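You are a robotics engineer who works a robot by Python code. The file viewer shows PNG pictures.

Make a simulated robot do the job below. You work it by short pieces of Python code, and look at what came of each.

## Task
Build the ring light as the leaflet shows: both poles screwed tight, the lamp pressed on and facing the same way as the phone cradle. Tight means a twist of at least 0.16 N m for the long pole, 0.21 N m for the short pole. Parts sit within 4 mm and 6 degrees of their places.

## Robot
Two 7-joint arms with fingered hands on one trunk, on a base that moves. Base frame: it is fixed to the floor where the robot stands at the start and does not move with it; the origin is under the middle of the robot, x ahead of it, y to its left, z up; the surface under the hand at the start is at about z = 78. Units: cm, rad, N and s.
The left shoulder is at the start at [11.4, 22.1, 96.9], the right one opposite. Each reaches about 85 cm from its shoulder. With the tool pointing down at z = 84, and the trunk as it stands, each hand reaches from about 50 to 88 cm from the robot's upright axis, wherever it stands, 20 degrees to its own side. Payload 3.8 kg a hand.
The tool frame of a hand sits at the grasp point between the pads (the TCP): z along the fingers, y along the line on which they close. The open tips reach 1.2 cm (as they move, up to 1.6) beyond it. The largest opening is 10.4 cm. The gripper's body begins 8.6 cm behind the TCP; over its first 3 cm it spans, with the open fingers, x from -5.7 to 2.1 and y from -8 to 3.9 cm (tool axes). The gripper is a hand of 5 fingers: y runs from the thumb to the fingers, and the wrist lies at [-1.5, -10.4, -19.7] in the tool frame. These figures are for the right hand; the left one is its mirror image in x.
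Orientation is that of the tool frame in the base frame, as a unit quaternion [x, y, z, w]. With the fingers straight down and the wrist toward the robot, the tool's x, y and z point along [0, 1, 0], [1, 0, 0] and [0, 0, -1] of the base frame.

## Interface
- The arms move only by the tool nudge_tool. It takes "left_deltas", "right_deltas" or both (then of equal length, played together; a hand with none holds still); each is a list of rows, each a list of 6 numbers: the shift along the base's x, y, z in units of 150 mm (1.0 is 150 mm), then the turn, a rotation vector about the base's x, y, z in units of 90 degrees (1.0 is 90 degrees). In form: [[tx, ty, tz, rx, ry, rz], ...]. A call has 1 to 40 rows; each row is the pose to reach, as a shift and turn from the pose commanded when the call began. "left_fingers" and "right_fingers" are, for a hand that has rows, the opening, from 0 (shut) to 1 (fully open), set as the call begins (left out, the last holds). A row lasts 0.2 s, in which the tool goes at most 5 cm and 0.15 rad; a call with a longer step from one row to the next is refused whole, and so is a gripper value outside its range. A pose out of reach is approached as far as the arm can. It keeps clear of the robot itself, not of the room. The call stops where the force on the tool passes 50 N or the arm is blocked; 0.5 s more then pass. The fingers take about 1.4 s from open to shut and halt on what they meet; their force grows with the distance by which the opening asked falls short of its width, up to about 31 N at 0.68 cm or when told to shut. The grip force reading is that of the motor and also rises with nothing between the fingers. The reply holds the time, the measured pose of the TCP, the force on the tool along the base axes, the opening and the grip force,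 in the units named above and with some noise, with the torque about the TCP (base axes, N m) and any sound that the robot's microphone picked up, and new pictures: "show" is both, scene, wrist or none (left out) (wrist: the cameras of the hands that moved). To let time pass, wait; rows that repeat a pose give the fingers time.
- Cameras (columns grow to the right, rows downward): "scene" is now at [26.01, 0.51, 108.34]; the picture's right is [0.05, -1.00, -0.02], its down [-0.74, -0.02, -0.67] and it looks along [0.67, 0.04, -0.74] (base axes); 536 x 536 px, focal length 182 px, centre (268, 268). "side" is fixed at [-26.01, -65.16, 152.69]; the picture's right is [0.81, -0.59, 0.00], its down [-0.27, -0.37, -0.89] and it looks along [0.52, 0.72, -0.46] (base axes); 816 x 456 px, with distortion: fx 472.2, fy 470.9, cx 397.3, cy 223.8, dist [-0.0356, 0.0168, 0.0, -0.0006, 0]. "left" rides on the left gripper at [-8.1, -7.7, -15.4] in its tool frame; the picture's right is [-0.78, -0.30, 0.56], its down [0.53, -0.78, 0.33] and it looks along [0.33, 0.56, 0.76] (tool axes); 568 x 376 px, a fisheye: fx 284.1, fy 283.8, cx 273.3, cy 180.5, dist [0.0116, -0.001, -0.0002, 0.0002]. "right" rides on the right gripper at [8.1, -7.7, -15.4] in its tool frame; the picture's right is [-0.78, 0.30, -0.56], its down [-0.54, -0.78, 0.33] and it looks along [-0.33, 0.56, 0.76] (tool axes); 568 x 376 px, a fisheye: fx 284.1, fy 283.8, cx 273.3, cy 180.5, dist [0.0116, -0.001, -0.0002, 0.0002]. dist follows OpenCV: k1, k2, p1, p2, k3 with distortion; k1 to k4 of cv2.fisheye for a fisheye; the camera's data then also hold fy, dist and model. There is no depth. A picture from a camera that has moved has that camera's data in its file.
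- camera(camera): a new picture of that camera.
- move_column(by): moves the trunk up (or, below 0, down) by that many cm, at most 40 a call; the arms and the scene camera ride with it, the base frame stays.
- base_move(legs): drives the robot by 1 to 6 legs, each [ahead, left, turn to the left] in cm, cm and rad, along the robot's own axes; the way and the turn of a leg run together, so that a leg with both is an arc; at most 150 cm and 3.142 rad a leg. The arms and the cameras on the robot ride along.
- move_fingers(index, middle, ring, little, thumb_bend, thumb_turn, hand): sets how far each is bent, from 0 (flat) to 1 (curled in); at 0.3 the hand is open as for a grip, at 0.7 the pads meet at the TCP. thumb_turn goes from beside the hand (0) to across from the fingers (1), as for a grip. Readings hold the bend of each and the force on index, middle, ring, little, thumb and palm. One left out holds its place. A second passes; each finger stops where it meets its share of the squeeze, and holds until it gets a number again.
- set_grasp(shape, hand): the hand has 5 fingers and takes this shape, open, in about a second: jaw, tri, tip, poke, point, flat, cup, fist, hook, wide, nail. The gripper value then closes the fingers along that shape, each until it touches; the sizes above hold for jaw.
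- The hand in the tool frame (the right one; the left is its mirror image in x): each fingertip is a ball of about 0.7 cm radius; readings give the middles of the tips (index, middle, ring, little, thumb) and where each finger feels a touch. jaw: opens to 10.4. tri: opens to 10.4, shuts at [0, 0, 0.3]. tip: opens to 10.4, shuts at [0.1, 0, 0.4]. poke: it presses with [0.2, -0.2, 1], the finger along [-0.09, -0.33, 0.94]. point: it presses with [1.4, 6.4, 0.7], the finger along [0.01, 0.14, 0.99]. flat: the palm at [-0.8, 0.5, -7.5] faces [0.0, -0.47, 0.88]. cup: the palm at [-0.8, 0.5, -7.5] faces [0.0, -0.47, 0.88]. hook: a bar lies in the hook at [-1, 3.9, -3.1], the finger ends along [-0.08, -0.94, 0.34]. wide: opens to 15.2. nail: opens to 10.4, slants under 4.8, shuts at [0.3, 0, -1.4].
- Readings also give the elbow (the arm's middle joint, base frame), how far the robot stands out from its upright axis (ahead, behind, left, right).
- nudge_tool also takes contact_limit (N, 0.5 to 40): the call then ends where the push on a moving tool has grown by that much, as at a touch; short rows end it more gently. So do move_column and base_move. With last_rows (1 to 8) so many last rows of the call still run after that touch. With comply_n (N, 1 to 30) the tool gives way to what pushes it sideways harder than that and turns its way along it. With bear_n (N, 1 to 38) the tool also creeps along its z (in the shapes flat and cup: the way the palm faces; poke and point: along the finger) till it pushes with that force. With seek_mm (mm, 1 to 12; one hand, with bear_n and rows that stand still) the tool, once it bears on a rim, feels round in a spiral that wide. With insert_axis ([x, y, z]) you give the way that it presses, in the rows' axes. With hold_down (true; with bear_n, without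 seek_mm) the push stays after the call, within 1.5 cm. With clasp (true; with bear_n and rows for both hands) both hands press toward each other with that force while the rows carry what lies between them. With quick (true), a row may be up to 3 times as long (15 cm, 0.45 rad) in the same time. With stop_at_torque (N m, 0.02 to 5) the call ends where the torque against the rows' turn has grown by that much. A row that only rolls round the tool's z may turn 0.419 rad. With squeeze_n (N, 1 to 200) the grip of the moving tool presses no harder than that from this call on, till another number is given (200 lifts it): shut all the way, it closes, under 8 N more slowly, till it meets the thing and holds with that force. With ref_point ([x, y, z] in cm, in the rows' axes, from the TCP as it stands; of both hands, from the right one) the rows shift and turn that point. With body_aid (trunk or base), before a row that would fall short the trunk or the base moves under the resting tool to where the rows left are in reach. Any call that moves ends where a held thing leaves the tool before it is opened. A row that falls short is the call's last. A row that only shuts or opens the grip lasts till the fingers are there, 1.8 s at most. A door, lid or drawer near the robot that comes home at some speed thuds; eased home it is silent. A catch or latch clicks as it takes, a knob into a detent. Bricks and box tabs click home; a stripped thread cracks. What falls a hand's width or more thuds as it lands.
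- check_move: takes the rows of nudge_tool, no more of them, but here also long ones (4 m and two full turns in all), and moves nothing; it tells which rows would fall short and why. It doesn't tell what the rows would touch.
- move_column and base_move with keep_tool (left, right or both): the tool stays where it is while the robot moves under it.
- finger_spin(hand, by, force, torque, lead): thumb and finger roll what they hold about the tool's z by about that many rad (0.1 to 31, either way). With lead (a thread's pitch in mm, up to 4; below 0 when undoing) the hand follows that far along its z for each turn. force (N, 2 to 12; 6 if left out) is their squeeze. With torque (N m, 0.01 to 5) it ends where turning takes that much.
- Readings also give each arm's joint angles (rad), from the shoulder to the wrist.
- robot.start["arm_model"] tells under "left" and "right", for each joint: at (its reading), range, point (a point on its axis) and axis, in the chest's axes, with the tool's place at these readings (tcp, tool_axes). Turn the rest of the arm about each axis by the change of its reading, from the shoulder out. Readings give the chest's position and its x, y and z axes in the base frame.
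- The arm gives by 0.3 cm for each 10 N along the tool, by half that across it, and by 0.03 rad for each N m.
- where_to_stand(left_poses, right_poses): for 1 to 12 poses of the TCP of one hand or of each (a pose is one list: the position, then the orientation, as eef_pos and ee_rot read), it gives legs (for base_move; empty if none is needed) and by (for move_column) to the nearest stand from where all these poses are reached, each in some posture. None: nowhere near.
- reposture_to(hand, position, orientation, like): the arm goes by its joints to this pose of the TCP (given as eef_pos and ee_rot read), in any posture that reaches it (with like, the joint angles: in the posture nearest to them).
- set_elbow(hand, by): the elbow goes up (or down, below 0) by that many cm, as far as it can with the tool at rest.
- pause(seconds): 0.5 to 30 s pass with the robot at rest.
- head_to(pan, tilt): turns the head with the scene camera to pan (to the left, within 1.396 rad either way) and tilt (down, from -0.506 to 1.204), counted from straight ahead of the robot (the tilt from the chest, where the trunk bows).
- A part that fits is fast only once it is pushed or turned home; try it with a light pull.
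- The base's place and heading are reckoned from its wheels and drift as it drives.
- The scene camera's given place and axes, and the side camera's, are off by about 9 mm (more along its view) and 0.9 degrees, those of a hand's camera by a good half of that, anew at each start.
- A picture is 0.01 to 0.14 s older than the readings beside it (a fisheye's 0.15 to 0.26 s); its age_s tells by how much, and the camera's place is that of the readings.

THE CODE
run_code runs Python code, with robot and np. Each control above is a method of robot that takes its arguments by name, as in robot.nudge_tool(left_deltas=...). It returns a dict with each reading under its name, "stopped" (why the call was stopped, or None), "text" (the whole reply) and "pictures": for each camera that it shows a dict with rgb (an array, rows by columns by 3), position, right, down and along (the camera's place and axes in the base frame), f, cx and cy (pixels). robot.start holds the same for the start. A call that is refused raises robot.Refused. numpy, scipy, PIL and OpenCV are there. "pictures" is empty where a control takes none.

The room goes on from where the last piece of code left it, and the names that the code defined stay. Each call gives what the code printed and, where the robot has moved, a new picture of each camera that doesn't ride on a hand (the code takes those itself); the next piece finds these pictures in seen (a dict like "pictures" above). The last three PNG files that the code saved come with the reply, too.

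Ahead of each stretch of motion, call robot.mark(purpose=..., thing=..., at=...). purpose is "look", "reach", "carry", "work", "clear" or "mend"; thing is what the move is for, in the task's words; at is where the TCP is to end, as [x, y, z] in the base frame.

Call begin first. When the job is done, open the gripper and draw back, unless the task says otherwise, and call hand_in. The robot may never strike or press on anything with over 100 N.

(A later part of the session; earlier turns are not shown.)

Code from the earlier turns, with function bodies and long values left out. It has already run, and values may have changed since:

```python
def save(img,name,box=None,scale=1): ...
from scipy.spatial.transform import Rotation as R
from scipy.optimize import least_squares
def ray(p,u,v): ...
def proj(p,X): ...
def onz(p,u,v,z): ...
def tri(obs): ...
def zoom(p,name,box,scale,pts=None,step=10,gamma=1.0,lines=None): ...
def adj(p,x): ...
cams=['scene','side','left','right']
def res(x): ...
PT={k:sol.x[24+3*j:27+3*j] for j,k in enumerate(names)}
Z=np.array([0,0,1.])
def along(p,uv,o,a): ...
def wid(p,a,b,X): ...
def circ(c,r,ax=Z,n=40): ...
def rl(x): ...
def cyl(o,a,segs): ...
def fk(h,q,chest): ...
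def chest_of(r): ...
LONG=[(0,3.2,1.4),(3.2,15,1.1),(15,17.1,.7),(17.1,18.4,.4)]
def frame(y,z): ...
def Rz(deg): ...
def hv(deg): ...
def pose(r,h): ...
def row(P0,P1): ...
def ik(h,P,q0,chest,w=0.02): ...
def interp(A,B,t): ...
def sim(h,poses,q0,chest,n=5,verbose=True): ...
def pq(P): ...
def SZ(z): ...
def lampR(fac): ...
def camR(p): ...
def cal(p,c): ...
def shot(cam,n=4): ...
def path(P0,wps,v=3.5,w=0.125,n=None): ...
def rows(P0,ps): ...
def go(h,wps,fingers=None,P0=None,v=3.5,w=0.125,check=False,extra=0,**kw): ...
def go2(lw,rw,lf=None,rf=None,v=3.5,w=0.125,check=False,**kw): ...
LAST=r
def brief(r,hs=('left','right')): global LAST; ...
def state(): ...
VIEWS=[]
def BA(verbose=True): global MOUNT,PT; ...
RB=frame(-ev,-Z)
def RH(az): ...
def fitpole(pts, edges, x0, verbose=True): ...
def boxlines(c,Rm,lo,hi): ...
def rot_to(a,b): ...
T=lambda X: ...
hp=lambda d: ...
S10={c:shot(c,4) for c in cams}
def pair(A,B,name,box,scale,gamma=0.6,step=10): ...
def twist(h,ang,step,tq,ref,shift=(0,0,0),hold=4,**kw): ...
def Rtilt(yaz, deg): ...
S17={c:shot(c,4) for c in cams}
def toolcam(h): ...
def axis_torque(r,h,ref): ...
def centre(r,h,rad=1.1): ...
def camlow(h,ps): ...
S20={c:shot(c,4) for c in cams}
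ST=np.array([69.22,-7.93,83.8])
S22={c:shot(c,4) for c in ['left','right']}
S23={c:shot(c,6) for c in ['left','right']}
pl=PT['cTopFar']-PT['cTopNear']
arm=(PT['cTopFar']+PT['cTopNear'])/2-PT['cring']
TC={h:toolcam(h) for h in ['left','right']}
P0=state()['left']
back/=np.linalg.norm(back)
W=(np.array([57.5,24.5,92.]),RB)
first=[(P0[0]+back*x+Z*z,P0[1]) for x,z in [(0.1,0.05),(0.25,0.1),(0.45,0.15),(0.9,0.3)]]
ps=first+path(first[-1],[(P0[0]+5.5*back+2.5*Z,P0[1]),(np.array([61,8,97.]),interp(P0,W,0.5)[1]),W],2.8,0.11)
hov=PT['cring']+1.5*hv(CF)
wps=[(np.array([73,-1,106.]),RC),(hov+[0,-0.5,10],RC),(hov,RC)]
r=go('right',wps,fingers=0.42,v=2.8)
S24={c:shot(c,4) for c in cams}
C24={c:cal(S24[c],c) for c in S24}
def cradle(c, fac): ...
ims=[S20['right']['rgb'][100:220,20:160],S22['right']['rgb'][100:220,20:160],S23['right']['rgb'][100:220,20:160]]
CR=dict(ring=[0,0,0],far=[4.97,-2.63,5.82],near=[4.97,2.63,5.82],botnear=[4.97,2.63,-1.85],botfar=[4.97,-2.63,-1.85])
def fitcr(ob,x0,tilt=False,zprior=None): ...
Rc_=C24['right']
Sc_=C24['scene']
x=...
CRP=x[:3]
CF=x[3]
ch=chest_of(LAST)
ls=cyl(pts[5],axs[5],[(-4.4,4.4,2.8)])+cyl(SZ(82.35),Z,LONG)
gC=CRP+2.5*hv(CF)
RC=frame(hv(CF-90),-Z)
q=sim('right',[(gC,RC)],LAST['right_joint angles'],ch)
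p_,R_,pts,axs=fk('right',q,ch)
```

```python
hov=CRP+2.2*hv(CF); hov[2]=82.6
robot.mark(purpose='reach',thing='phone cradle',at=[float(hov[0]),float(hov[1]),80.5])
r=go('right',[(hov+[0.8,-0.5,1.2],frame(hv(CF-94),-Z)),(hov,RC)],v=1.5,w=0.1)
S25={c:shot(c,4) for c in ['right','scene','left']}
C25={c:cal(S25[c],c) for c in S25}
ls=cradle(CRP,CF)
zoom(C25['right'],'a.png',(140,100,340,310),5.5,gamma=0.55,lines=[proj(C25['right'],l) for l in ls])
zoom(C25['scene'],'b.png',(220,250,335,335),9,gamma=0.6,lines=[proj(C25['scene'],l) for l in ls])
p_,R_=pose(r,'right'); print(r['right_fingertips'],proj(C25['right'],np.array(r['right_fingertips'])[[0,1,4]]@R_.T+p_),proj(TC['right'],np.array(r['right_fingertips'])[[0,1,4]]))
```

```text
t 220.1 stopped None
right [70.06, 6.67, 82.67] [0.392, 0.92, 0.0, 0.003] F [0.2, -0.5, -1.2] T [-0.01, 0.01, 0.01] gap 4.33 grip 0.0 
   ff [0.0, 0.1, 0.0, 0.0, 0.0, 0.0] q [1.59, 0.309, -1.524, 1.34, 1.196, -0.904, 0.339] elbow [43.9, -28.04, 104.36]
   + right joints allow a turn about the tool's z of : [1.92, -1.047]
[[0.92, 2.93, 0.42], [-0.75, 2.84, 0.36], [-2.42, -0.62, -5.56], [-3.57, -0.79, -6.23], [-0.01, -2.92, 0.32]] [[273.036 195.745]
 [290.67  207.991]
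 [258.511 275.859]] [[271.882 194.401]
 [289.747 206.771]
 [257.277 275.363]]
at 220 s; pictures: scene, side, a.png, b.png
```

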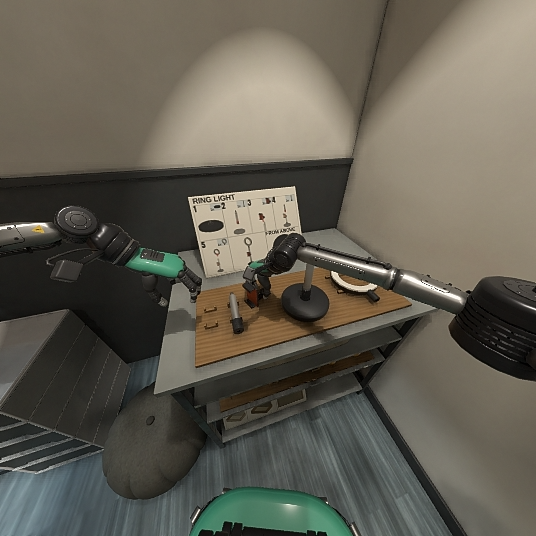

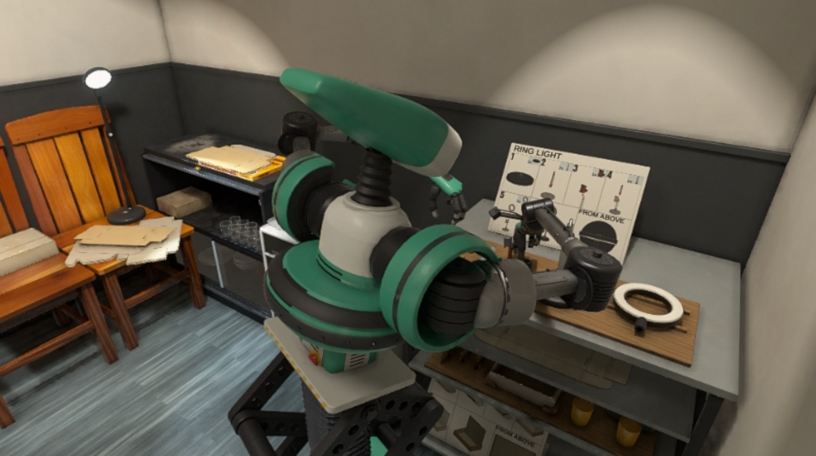

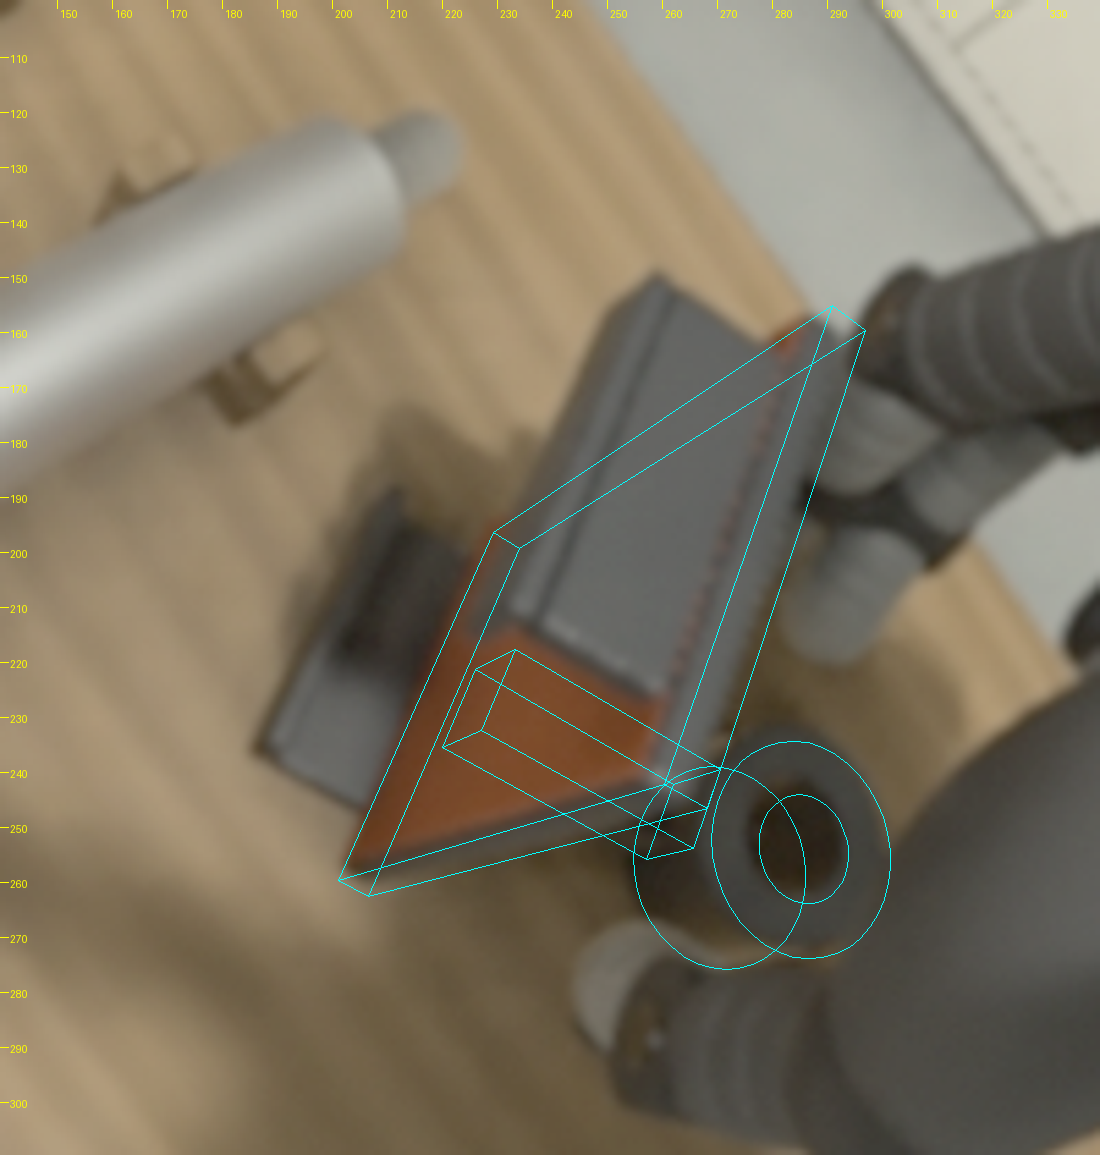

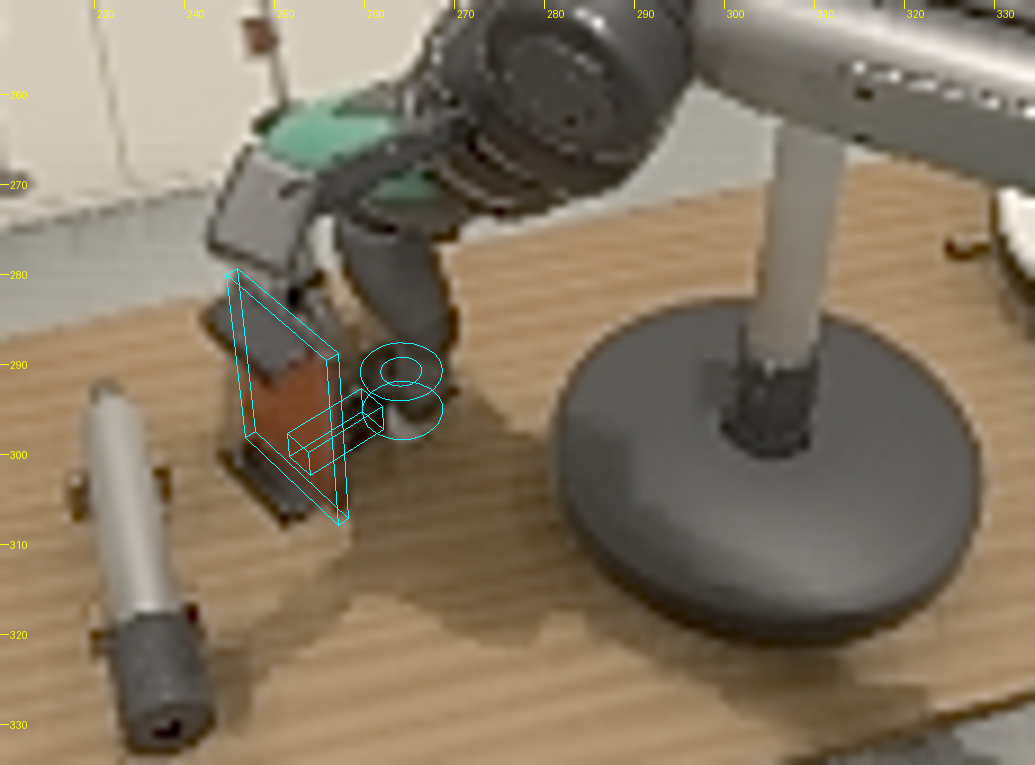

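```python
gC=CRP+2.4*hv(CF)+0.25*hv(CF-90); gC[2]=80.45
r=go('right',[(gC,RC)],v=0.8,contact_limit=4)
if r['stopped'] is None:
    r=robot.nudge_tool(right_deltas=[[0]*6],right_fingers=0,squeeze_n=12); brief(r,('right',)); print(r['right_fingertips'])
S26={c:shot(c,4) for c in ['right']}
C26={c:cal(S26[c],c) for c in S26}
zoom(C26['right'],'a.png',(160,90,360,300),5.5,gamma=0.55,lines=[proj(C26['right'],l) for l in ls])
```

```text
t 221.8 stopped None
right [70.13, 6.92, 80.62] [0.387, 0.922, -0.004, -0.001] F [0.0, -0.2, 0.2] T [0.03, -0.01, -0.03] gap 4.33 grip 0.1 
   ff [0.0, 0.1, 0.0, 0.0, 0.0, 0.0] q [1.553, 0.291, -1.532, 1.306, 1.187, -0.876, 0.318] elbow [43.95, -27.49, 103.56]
   + right joints allow a turn about the tool's z of : [1.745, -1.047]
t 223.7 stopped None
right [70.12, 6.93, 80.6] [0.387, 0.922, -0.003, -0.002] F [-0.4, 0.0, -0.8] T [0.0, 0.0, 0.02] gap 1.17 grip 11.6 
   ff [4.5, 3.4, 0.1, 0.1, 7.9, 0.1] q [1.553, 0.291, -1.532, 1.306, 1.187, -0.876, 0.318] elbow [43.95, -27.49, 103.56]
   + left_mean force : [-0.22, 0.09, -0.02]
   + right_mean force : [0.21, 0.1, 0.1]
   + right_touch : [[0.8, 0.61, 0.43], [-0.96, 0.56, 0.3], None, None, [0.04, -0.78, 0.26]]
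   + right joints allow a turn about the tool's z of : [1.745, -1.047]
[[0.84, 1.05, 0.39], [-0.86, 1.11, 0.22], [-2.51, -0.65, -5.81], [-3.58, -0.81, -6.37], [-0.02, -1.36, 0.31]]
at 224 s; pictures: scene, side, a.png
```

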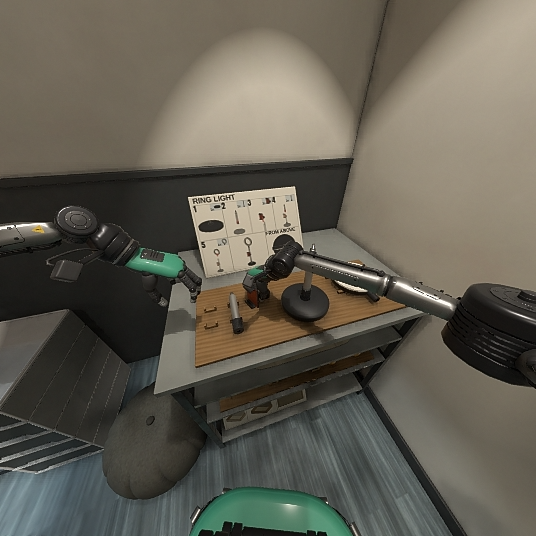

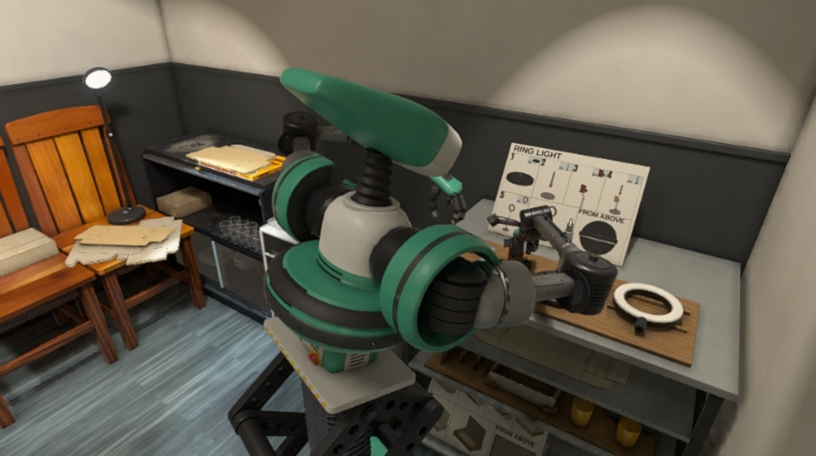

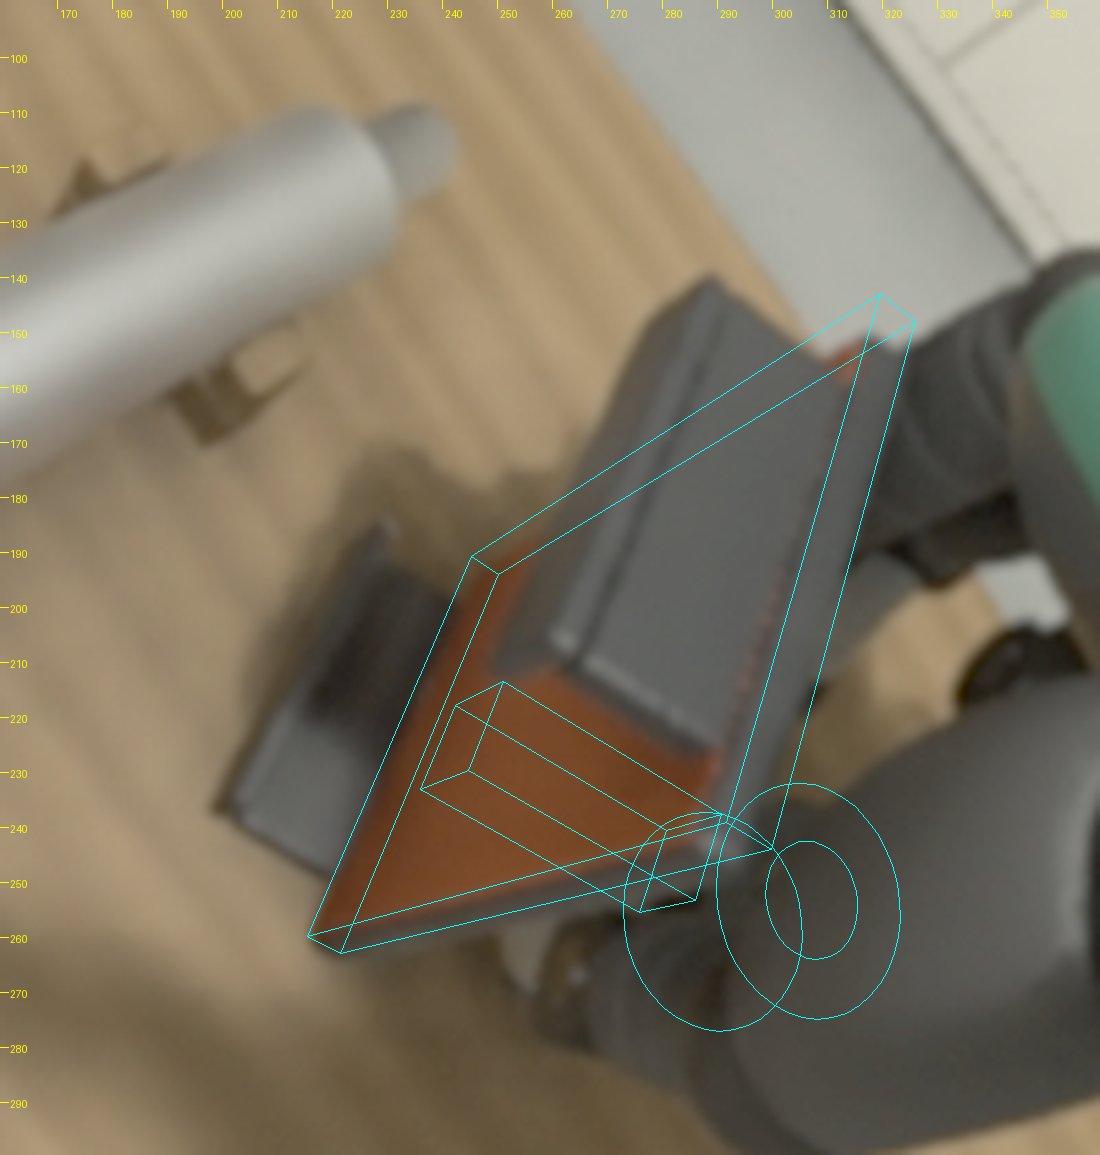

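```python
ST=np.array([68.85,-7.9,83.8]); FAC=208
P0=state()['right']; RF=frame(hv(FAC-90),-Z)
tg=(SZ(104.0)+2.65*hv(FAC)+0.1*hv(FAC-90),RF)
wps=[(P0[0]+[0,0.4,6],P0[1]),(P0[0]+[-0.5,0.5,17],interp(P0,tg,0.1)[1]),(np.array([68,1.5,104.5]),interp(P0,tg,0.45)[1]),tg]
go('right',wps,check=True)
robot.mark(purpose='carry',thing='phone cradle',at=[float(tg[0][0]),float(tg[0][1]),98.8])
r=go('right',wps,v=2.6,w=0.1); print(r['right_fingertips'])
S27={c:shot(c,5) for c in cams}
C27={c:cal(S27[c],c) for c in S27}
p_,R_=pose(r,'right')
ls=cradle(p_+R_@np.array([-2.65,-0.1,-0.6]),FAC)+cyl(SZ(82.35),Z,LONG)+[circ(SZ(80.4),7.5)]
zoom(C27['right'],'a.png',(110,90,360,340),4.5,gamma=0.55,step=20,lines=[proj(C27['right'],l) for l in ls])
zoom(C27['scene'],'b.png',(280,195,355,305),10,gamma=0.55,lines=[proj(C27['scene'],l) for l in ls])
zoom(C27['left'],'c.png',(140,0,300,110),7,gamma=0.55,lines=[proj(C27['left'],l) for l in ls])
```

```text
17 every row is in reach
right fingertips at the last pose, as now bent (base frame): [[65.1, -8.5, 103.5], [66.6, -7.7, 103.6], [68.9, -8.5, 109.7], [69.9, -8.1, 110.3], [67.0, -10.3, 103.6]]
t 228.5 stopped None
right [66.39, -9.02, 103.85] [-0.243, 0.97, 0.001, -0.001] F [0.0, 0.6, -0.5] T [0.02, 0.02, 0.0] gap 0.96 grip 8.7 
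   ff [3.9, 3.4, 0.0, 0.0, 7.1, 0.1] q [1.822, 0.353, -1.122, 0.887, 1.984, -1.874, -1.328] elbow [44.37, -29.55, 111.95]
   + right_touch : [[0.87, 0.59, 0.4], [-0.87, 0.65, 0.45], None, None, [-0.01, -0.85, 0.29]]
   + right joints allow a turn about the tool's z of : [4.014, -0.175]
[[0.9, 1.04, 0.47], [-0.85, 1.11, 0.42], [-2.45, -0.39, -6.5], [-3.69, -0.46, -7.12], [-0.02, -1.36, 0.31]]
at 229 s; pictures: scene, side, a.png, b.png, c.png
```

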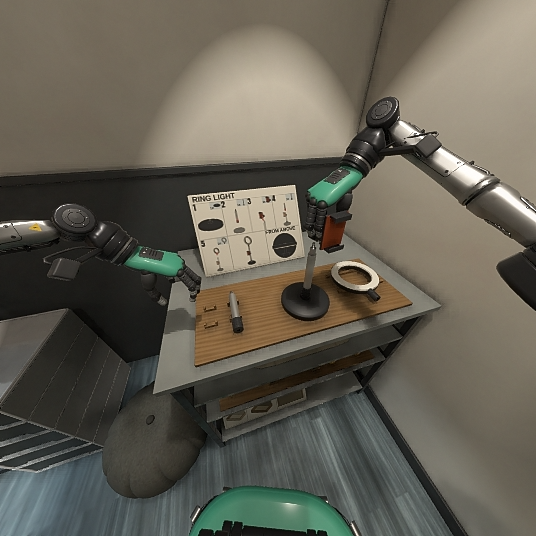

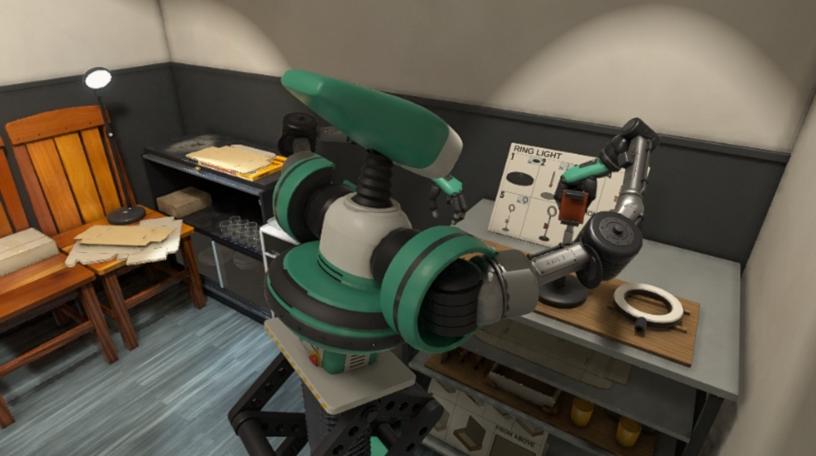

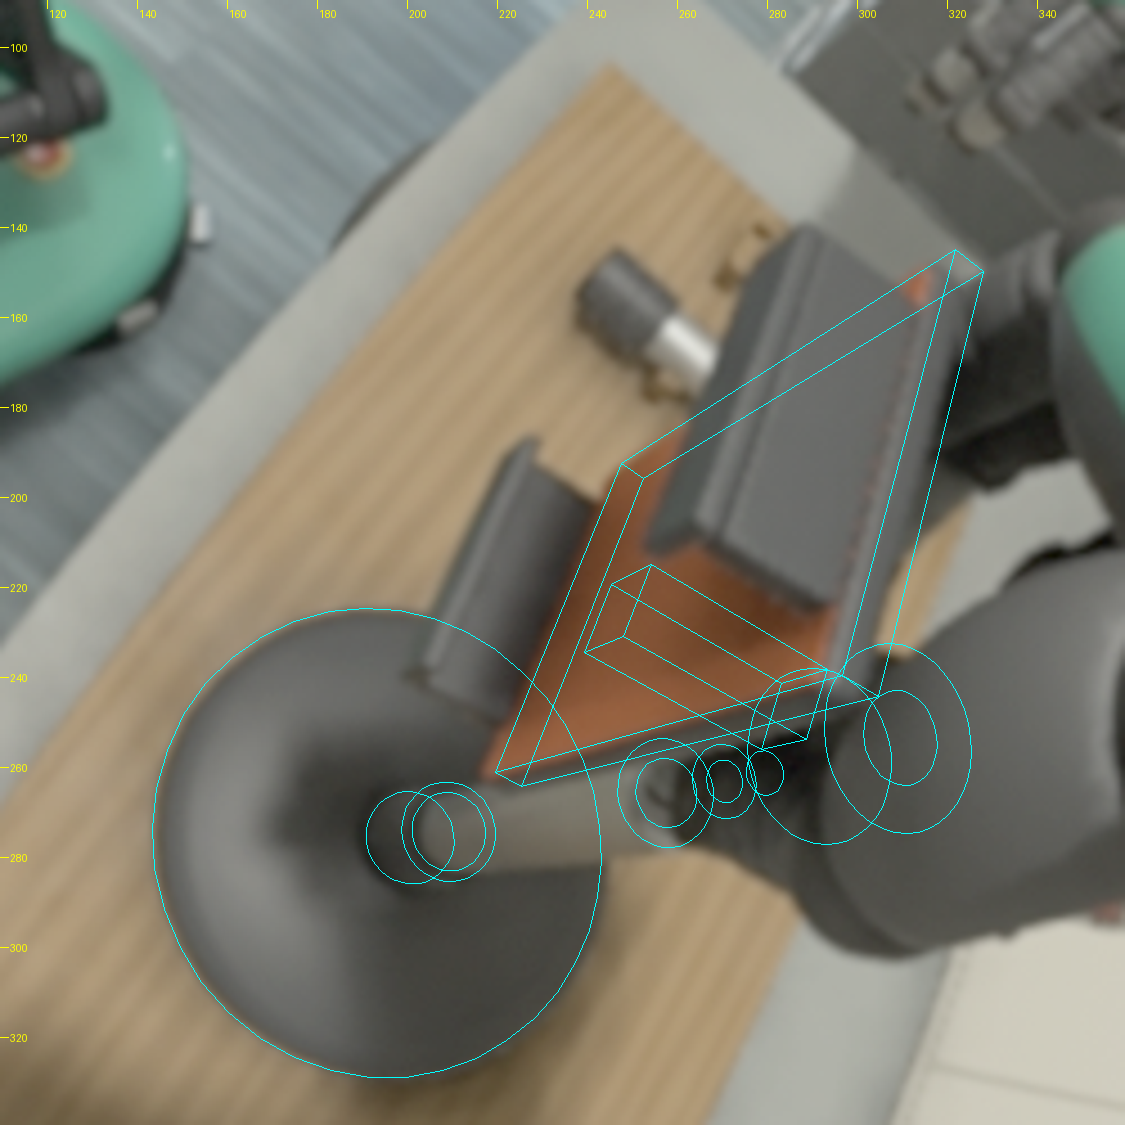

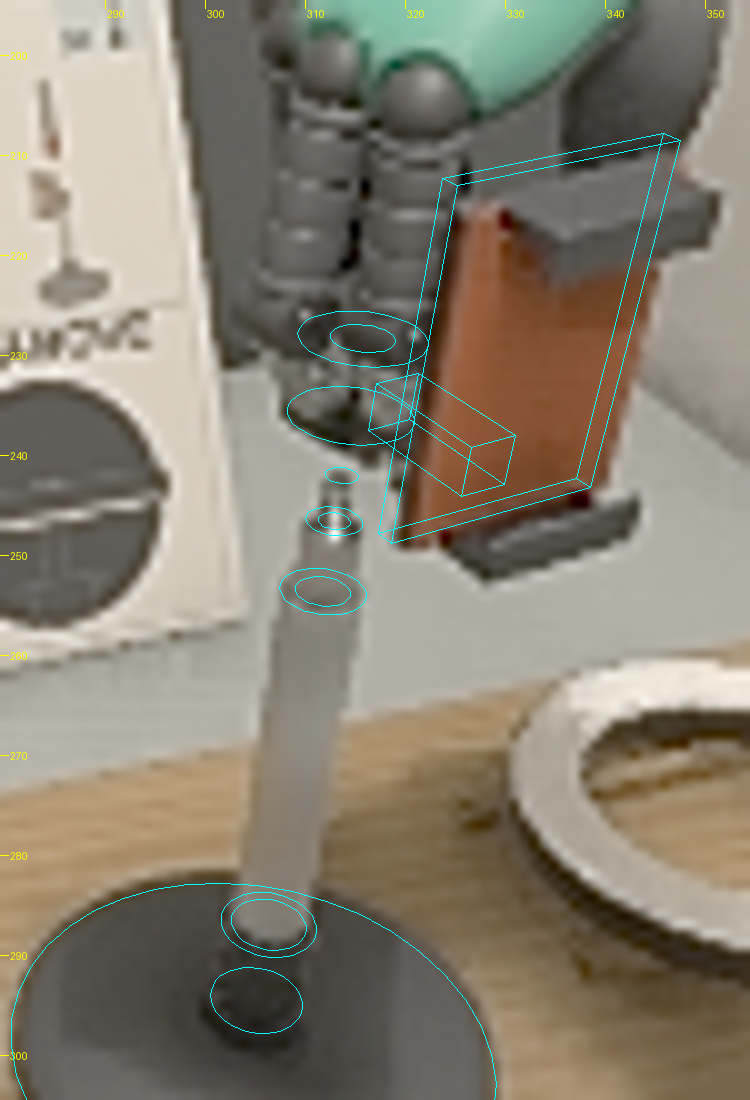

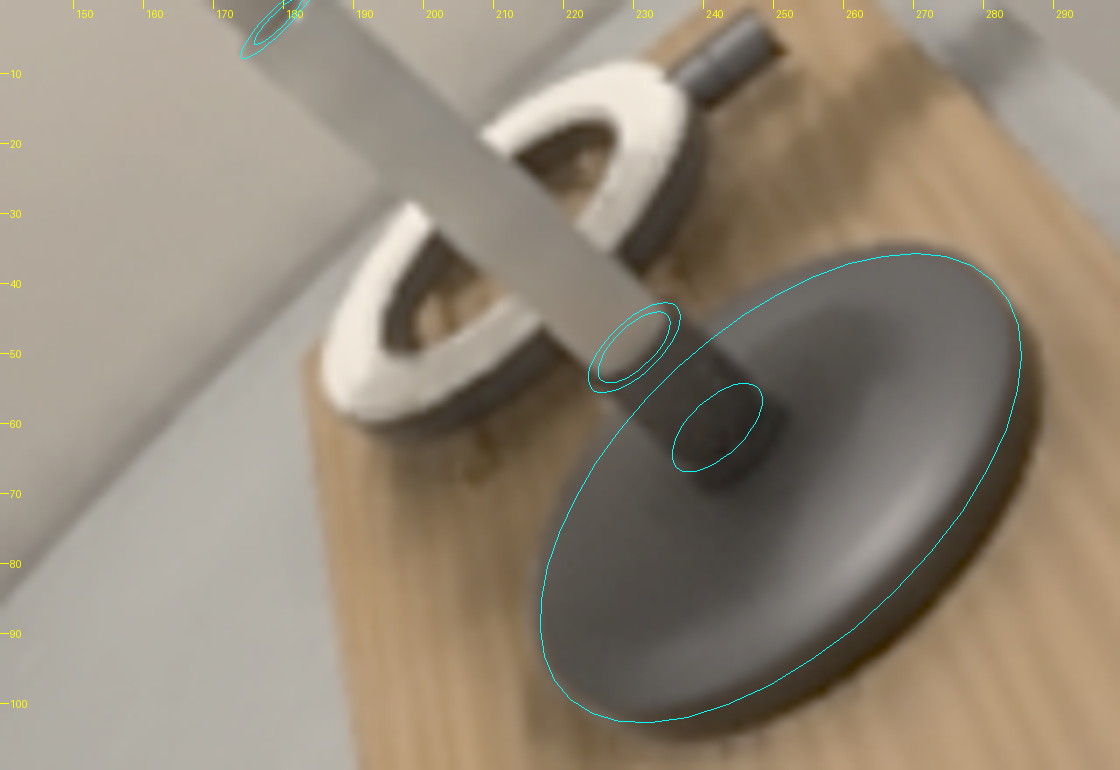

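```python
zoom(S25['right'],'a.png',(180,140,310,280),8,gamma=0.55)
zoom(S27['right'],'b.png',(190,130,335,295),7.5,gamma=0.55)
zoom(S27['side'],'c.png',(545,175,600,250),13,gamma=0.55,step=5,lines=[proj(C27['side'],l) for l in ls])
```

```text
at 229 s; pictures: a.png, b.png, c.png
```

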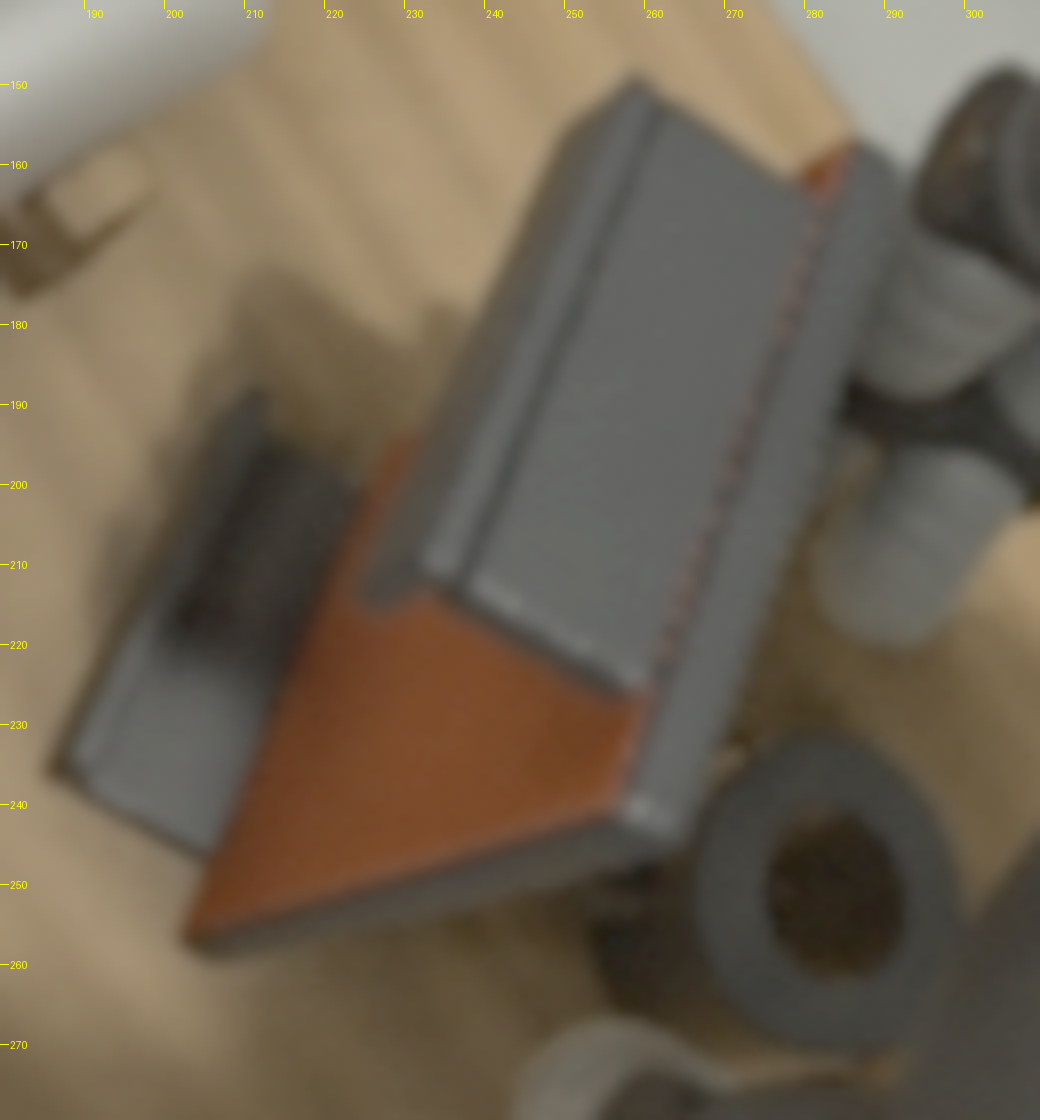

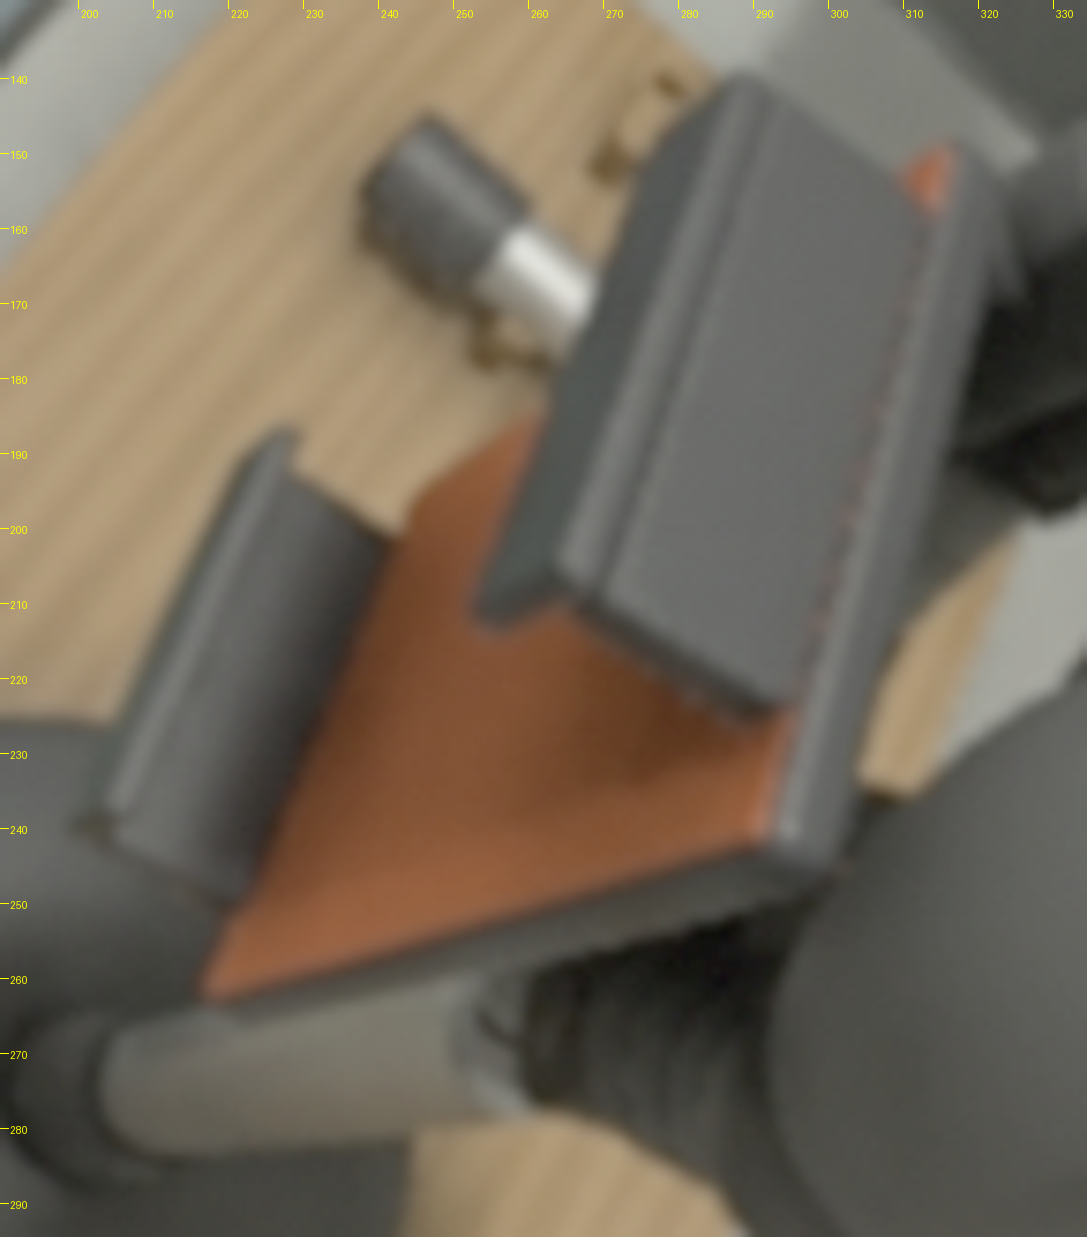

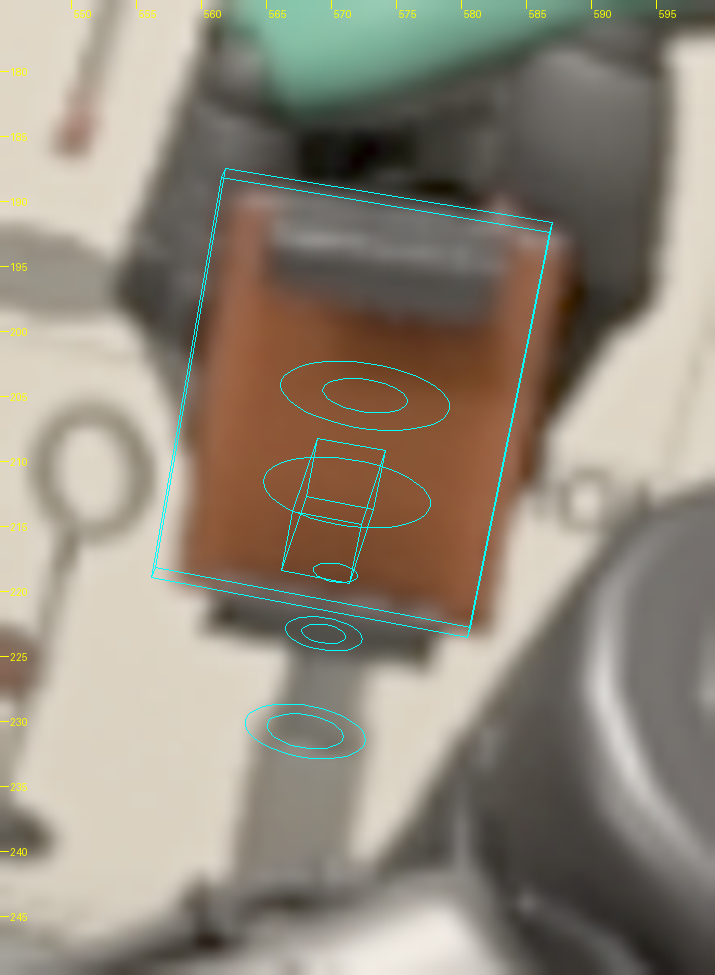

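```python
def crpts(dm):
    xf,w,h1,h0,xj,wj,hj,hl=dm
    return dict(ring=[0,0,0],tf=[xf,-w,h1],tn=[xf,w,h1],bf=[xf,-w,h0],bn=[xf,w,h0],jf=[xj,-wj,hj],jn=[xj,wj,hj],lf=[xj,-wj,hl],ln=[xj,wj,hl])
obA=[(C25['right'],dict(tf=(286,156.5),tn=(256.7,240.3),bn=(202,257),jf=(259,149),jn=(232,211),lf=(211,188),ln=(187.5,234.5),ring=(284,251))),
     (C24['right'],dict(ring=(238,286.5),tf=(193.7,239.3),tn=(204.7,350),jf=(159,255.5),jn=(168,339.5),lf=(141,265.5),ln=(146,323)))]
obB=[('right',dict(tf=(316.5,149),tn=(292.3,241.3),bn=(216.5,262.5),bf=(245,196),jf=(289,139),jn=(263.5,207),lf=(227,186),ln=(203,238)),0.8),
     ('side',dict(bf=(558,219.5),bn=(582,223.7),tn=(588,192.5),tf=(563,188.3)),0.6),
     ('scene',dict(bf=(320.5,249.3),bn=(339.7,244),tf=(326.5,212.5)),0.7)]
obP=[('right',97.3,(258,267),0.8),('right',85.65,(209,275),0.8),('side',97.3,(568,230.7),0.5),('scene',100.7,(313.2,242),0.5),('scene',97.3,(311.5,254.5),0.6),('left',97.3,(177.3,1),1),('left',85.65,(230.3,49.5),1)]
cn=['right','side','scene','left']
def f(x):
    dm=x[:8]; M=crpts(dm); r=[]
    for j,(C,o) in enumerate(obA):
        C=adj(C,np.concatenate([x[21+3*j:24+3*j],np.zeros(3)])); r+=list(x[21+3*j:24+3*j]/0.08)
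        for k,uv in o.items(): r+=list((proj(C,x[8:11]+Rz(x[11])@np.array(M[k]))[0]-uv)/0.8)
    r.append((x[10]-81.1)/0.1)
    Cs={c:adj(C27[c],np.concatenate([x[27+3*i:30+3*i],np.zeros(3)])) for i,c in enumerate(cn)}; r+=list(x[27:39]/0.2)
    Rm=R.from_rotvec([x[16],x[17],0]).as_matrix()@Rz(x[15])
    for c,o,sg in obB:
        for k,uv in o.items(): r+=list((proj(Cs[c],x[12:15]+Rm@np.array(M[k]))[0]-uv)/sg)
    for c,z,uv,sg in obP: r+=list((proj(Cs[c],[x[18],x[19],z+x[20]])[0]-uv)/sg)
    r.append(x[20]/0.2)
    return np.array(r)
x0=np.array([5.2,2.6,5.85,-2,7,1.8,5.6,-0.9,*CRP,CF,68.8,-7.9,104.45,FAC,0,0,68.85,-7.9,0]+[0]*18)
s=least_squares(f,x0,loss='soft_l1'); x=s.x; print('rms',np.sqrt(np.mean(s.fun**2)),np.abs(s.fun).max())
DM=x[:8]; print('dims',DM); print('ring top',x[12:15],'facing',x[15],'tilt',np.degrees(x[16:18]),'pole',x[18:21]); print(x[27:39].reshape(4,3))
Rm=R.from_rotvec([x[16],x[17],0]).as_matrix()@Rz(x[15]); rb=x[12:15]-2*Rm[:,2]; print('ring bottom',rb,'tool',(x[12:15]-p_)@R_)
cov=np.linalg.inv(s.jac.T@s.jac); 
for i in (0,1): print(np.sqrt(cov[12+i,12+i]+cov[18+i,18+i]-2*cov[12+i,18+i]))
```

```text
rms 0.6545027575695728 1.7923700544735817
dims [ 5.05   2.692  5.61  -2.154  6.757  1.989  5.562 -1.166]
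ring top [ 68.608  -8.256 104.671] facing 207.55698180453336 tilt [-0.749 -0.039] pole [68.911 -7.875  0.001]
[[-0.055 -0.017  0.119]
 [-0.048  0.088 -0.044]
 [ 0.068 -0.041  0.024]
 [ 0.035 -0.024 -0.093]]
ring bottom [ 68.609  -8.282 102.671] tool [-2.315 -0.37  -0.825]
0.11075355853824728
0.09476997661073934
at 229 s; pictures: none, as the robot has not moved
```

```python
off=np.array([0.30,0.39,0])
zs=[-0.4,-0.9,-1.4,-1.9,-2.4,-2.8]+list(np.arange(-3.05,-5.6,-0.25))
rws=[[float(off[0]/15*min(1,(i+1)/3)),float(off[1]/15*min(1,(i+1)/3)),float(z/15),0,0,0] for i,z in enumerate(zs)]
z0=LAST['right_eef_pos'][2]
r=robot.nudge_tool(right_deltas=rws,contact_limit=2.5); brief(r,('right',)); print('went down',z0-r['right_eef_pos'][2],r['right_fingertips'])
S28={c:shot(c,5) for c in cams}
C28={c:cal(S28[c],c) for c in S28}
ST=np.array([68.91,-7.875,83.8])
def cradle(c,fac):
    Rm=np.stack([hv(fac),hv(fac+90),Z],1)
    return cyl(c,-Z,[(0,2.0,1.5)])+boxlines(c,Rm,[4.6,-2.69,-2.15],[5.05,2.69,5.61])
p_,R_=pose(r,'right')
ls=cradle(SZ(p_[2]+0.82),207.5)+cyl(SZ(82.35),Z,LONG)
zoom(C28['right'],'a.png',(190,130,335,295),6,gamma=0.55,lines=[proj(C28['right'],l) for l in ls])
zoom(C28['scene'],'b.png',(290,205,355,285),11,gamma=0.55,lines=[proj(C28['scene'],l) for l in ls])
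zoom(C28['side'],'c.png',(545,190,600,255),12,gamma=0.55,step=5,lines=[proj(C28['side'],l) for l in ls])
```

```text
t 231.2 stopped stopped in row 10 (right hand): the force on the tool changed by as much as was asked; the commanded pose now lies on the row's line, as far along as the tool got
right [66.62, -8.71, 100.63] [-0.242, 0.97, 0.0, -0.001] F [-0.8, -0.7, 1.1] T [0.0, -0.01, -0.01] gap 1.02 grip 9.3 
   ff [5.2, 3.5, 0.0, 0.0, 9.1, 0.1] q [1.761, 0.361, -1.122, 0.922, 1.955, -1.829, -1.344] elbow [44.07, -30.03, 110.45]
   + right_touch : [[0.83, 0.59, 0.33], [-0.93, 0.54, 0.32], None, None, [0.04, -0.81, 0.23]]
   + right joints allow a turn about the tool's z of : [4.014, -0.349]
   + stopped in row 10 (right hand) : the force on the tool changed by as much as was asked; the commanded pose now lies on the row's line, as far along as the tool got
went down 3.219999999999999 [[0.74, 0.96, 0.37], [-0.78, 1.1, 0.3], [-2.45, -0.39, -6.5], [-3.69, -0.46, -7.12], [-0.02, -1.36, 0.31]]
at 231 s; pictures: scene, side, a.png, b.png, c.png
```

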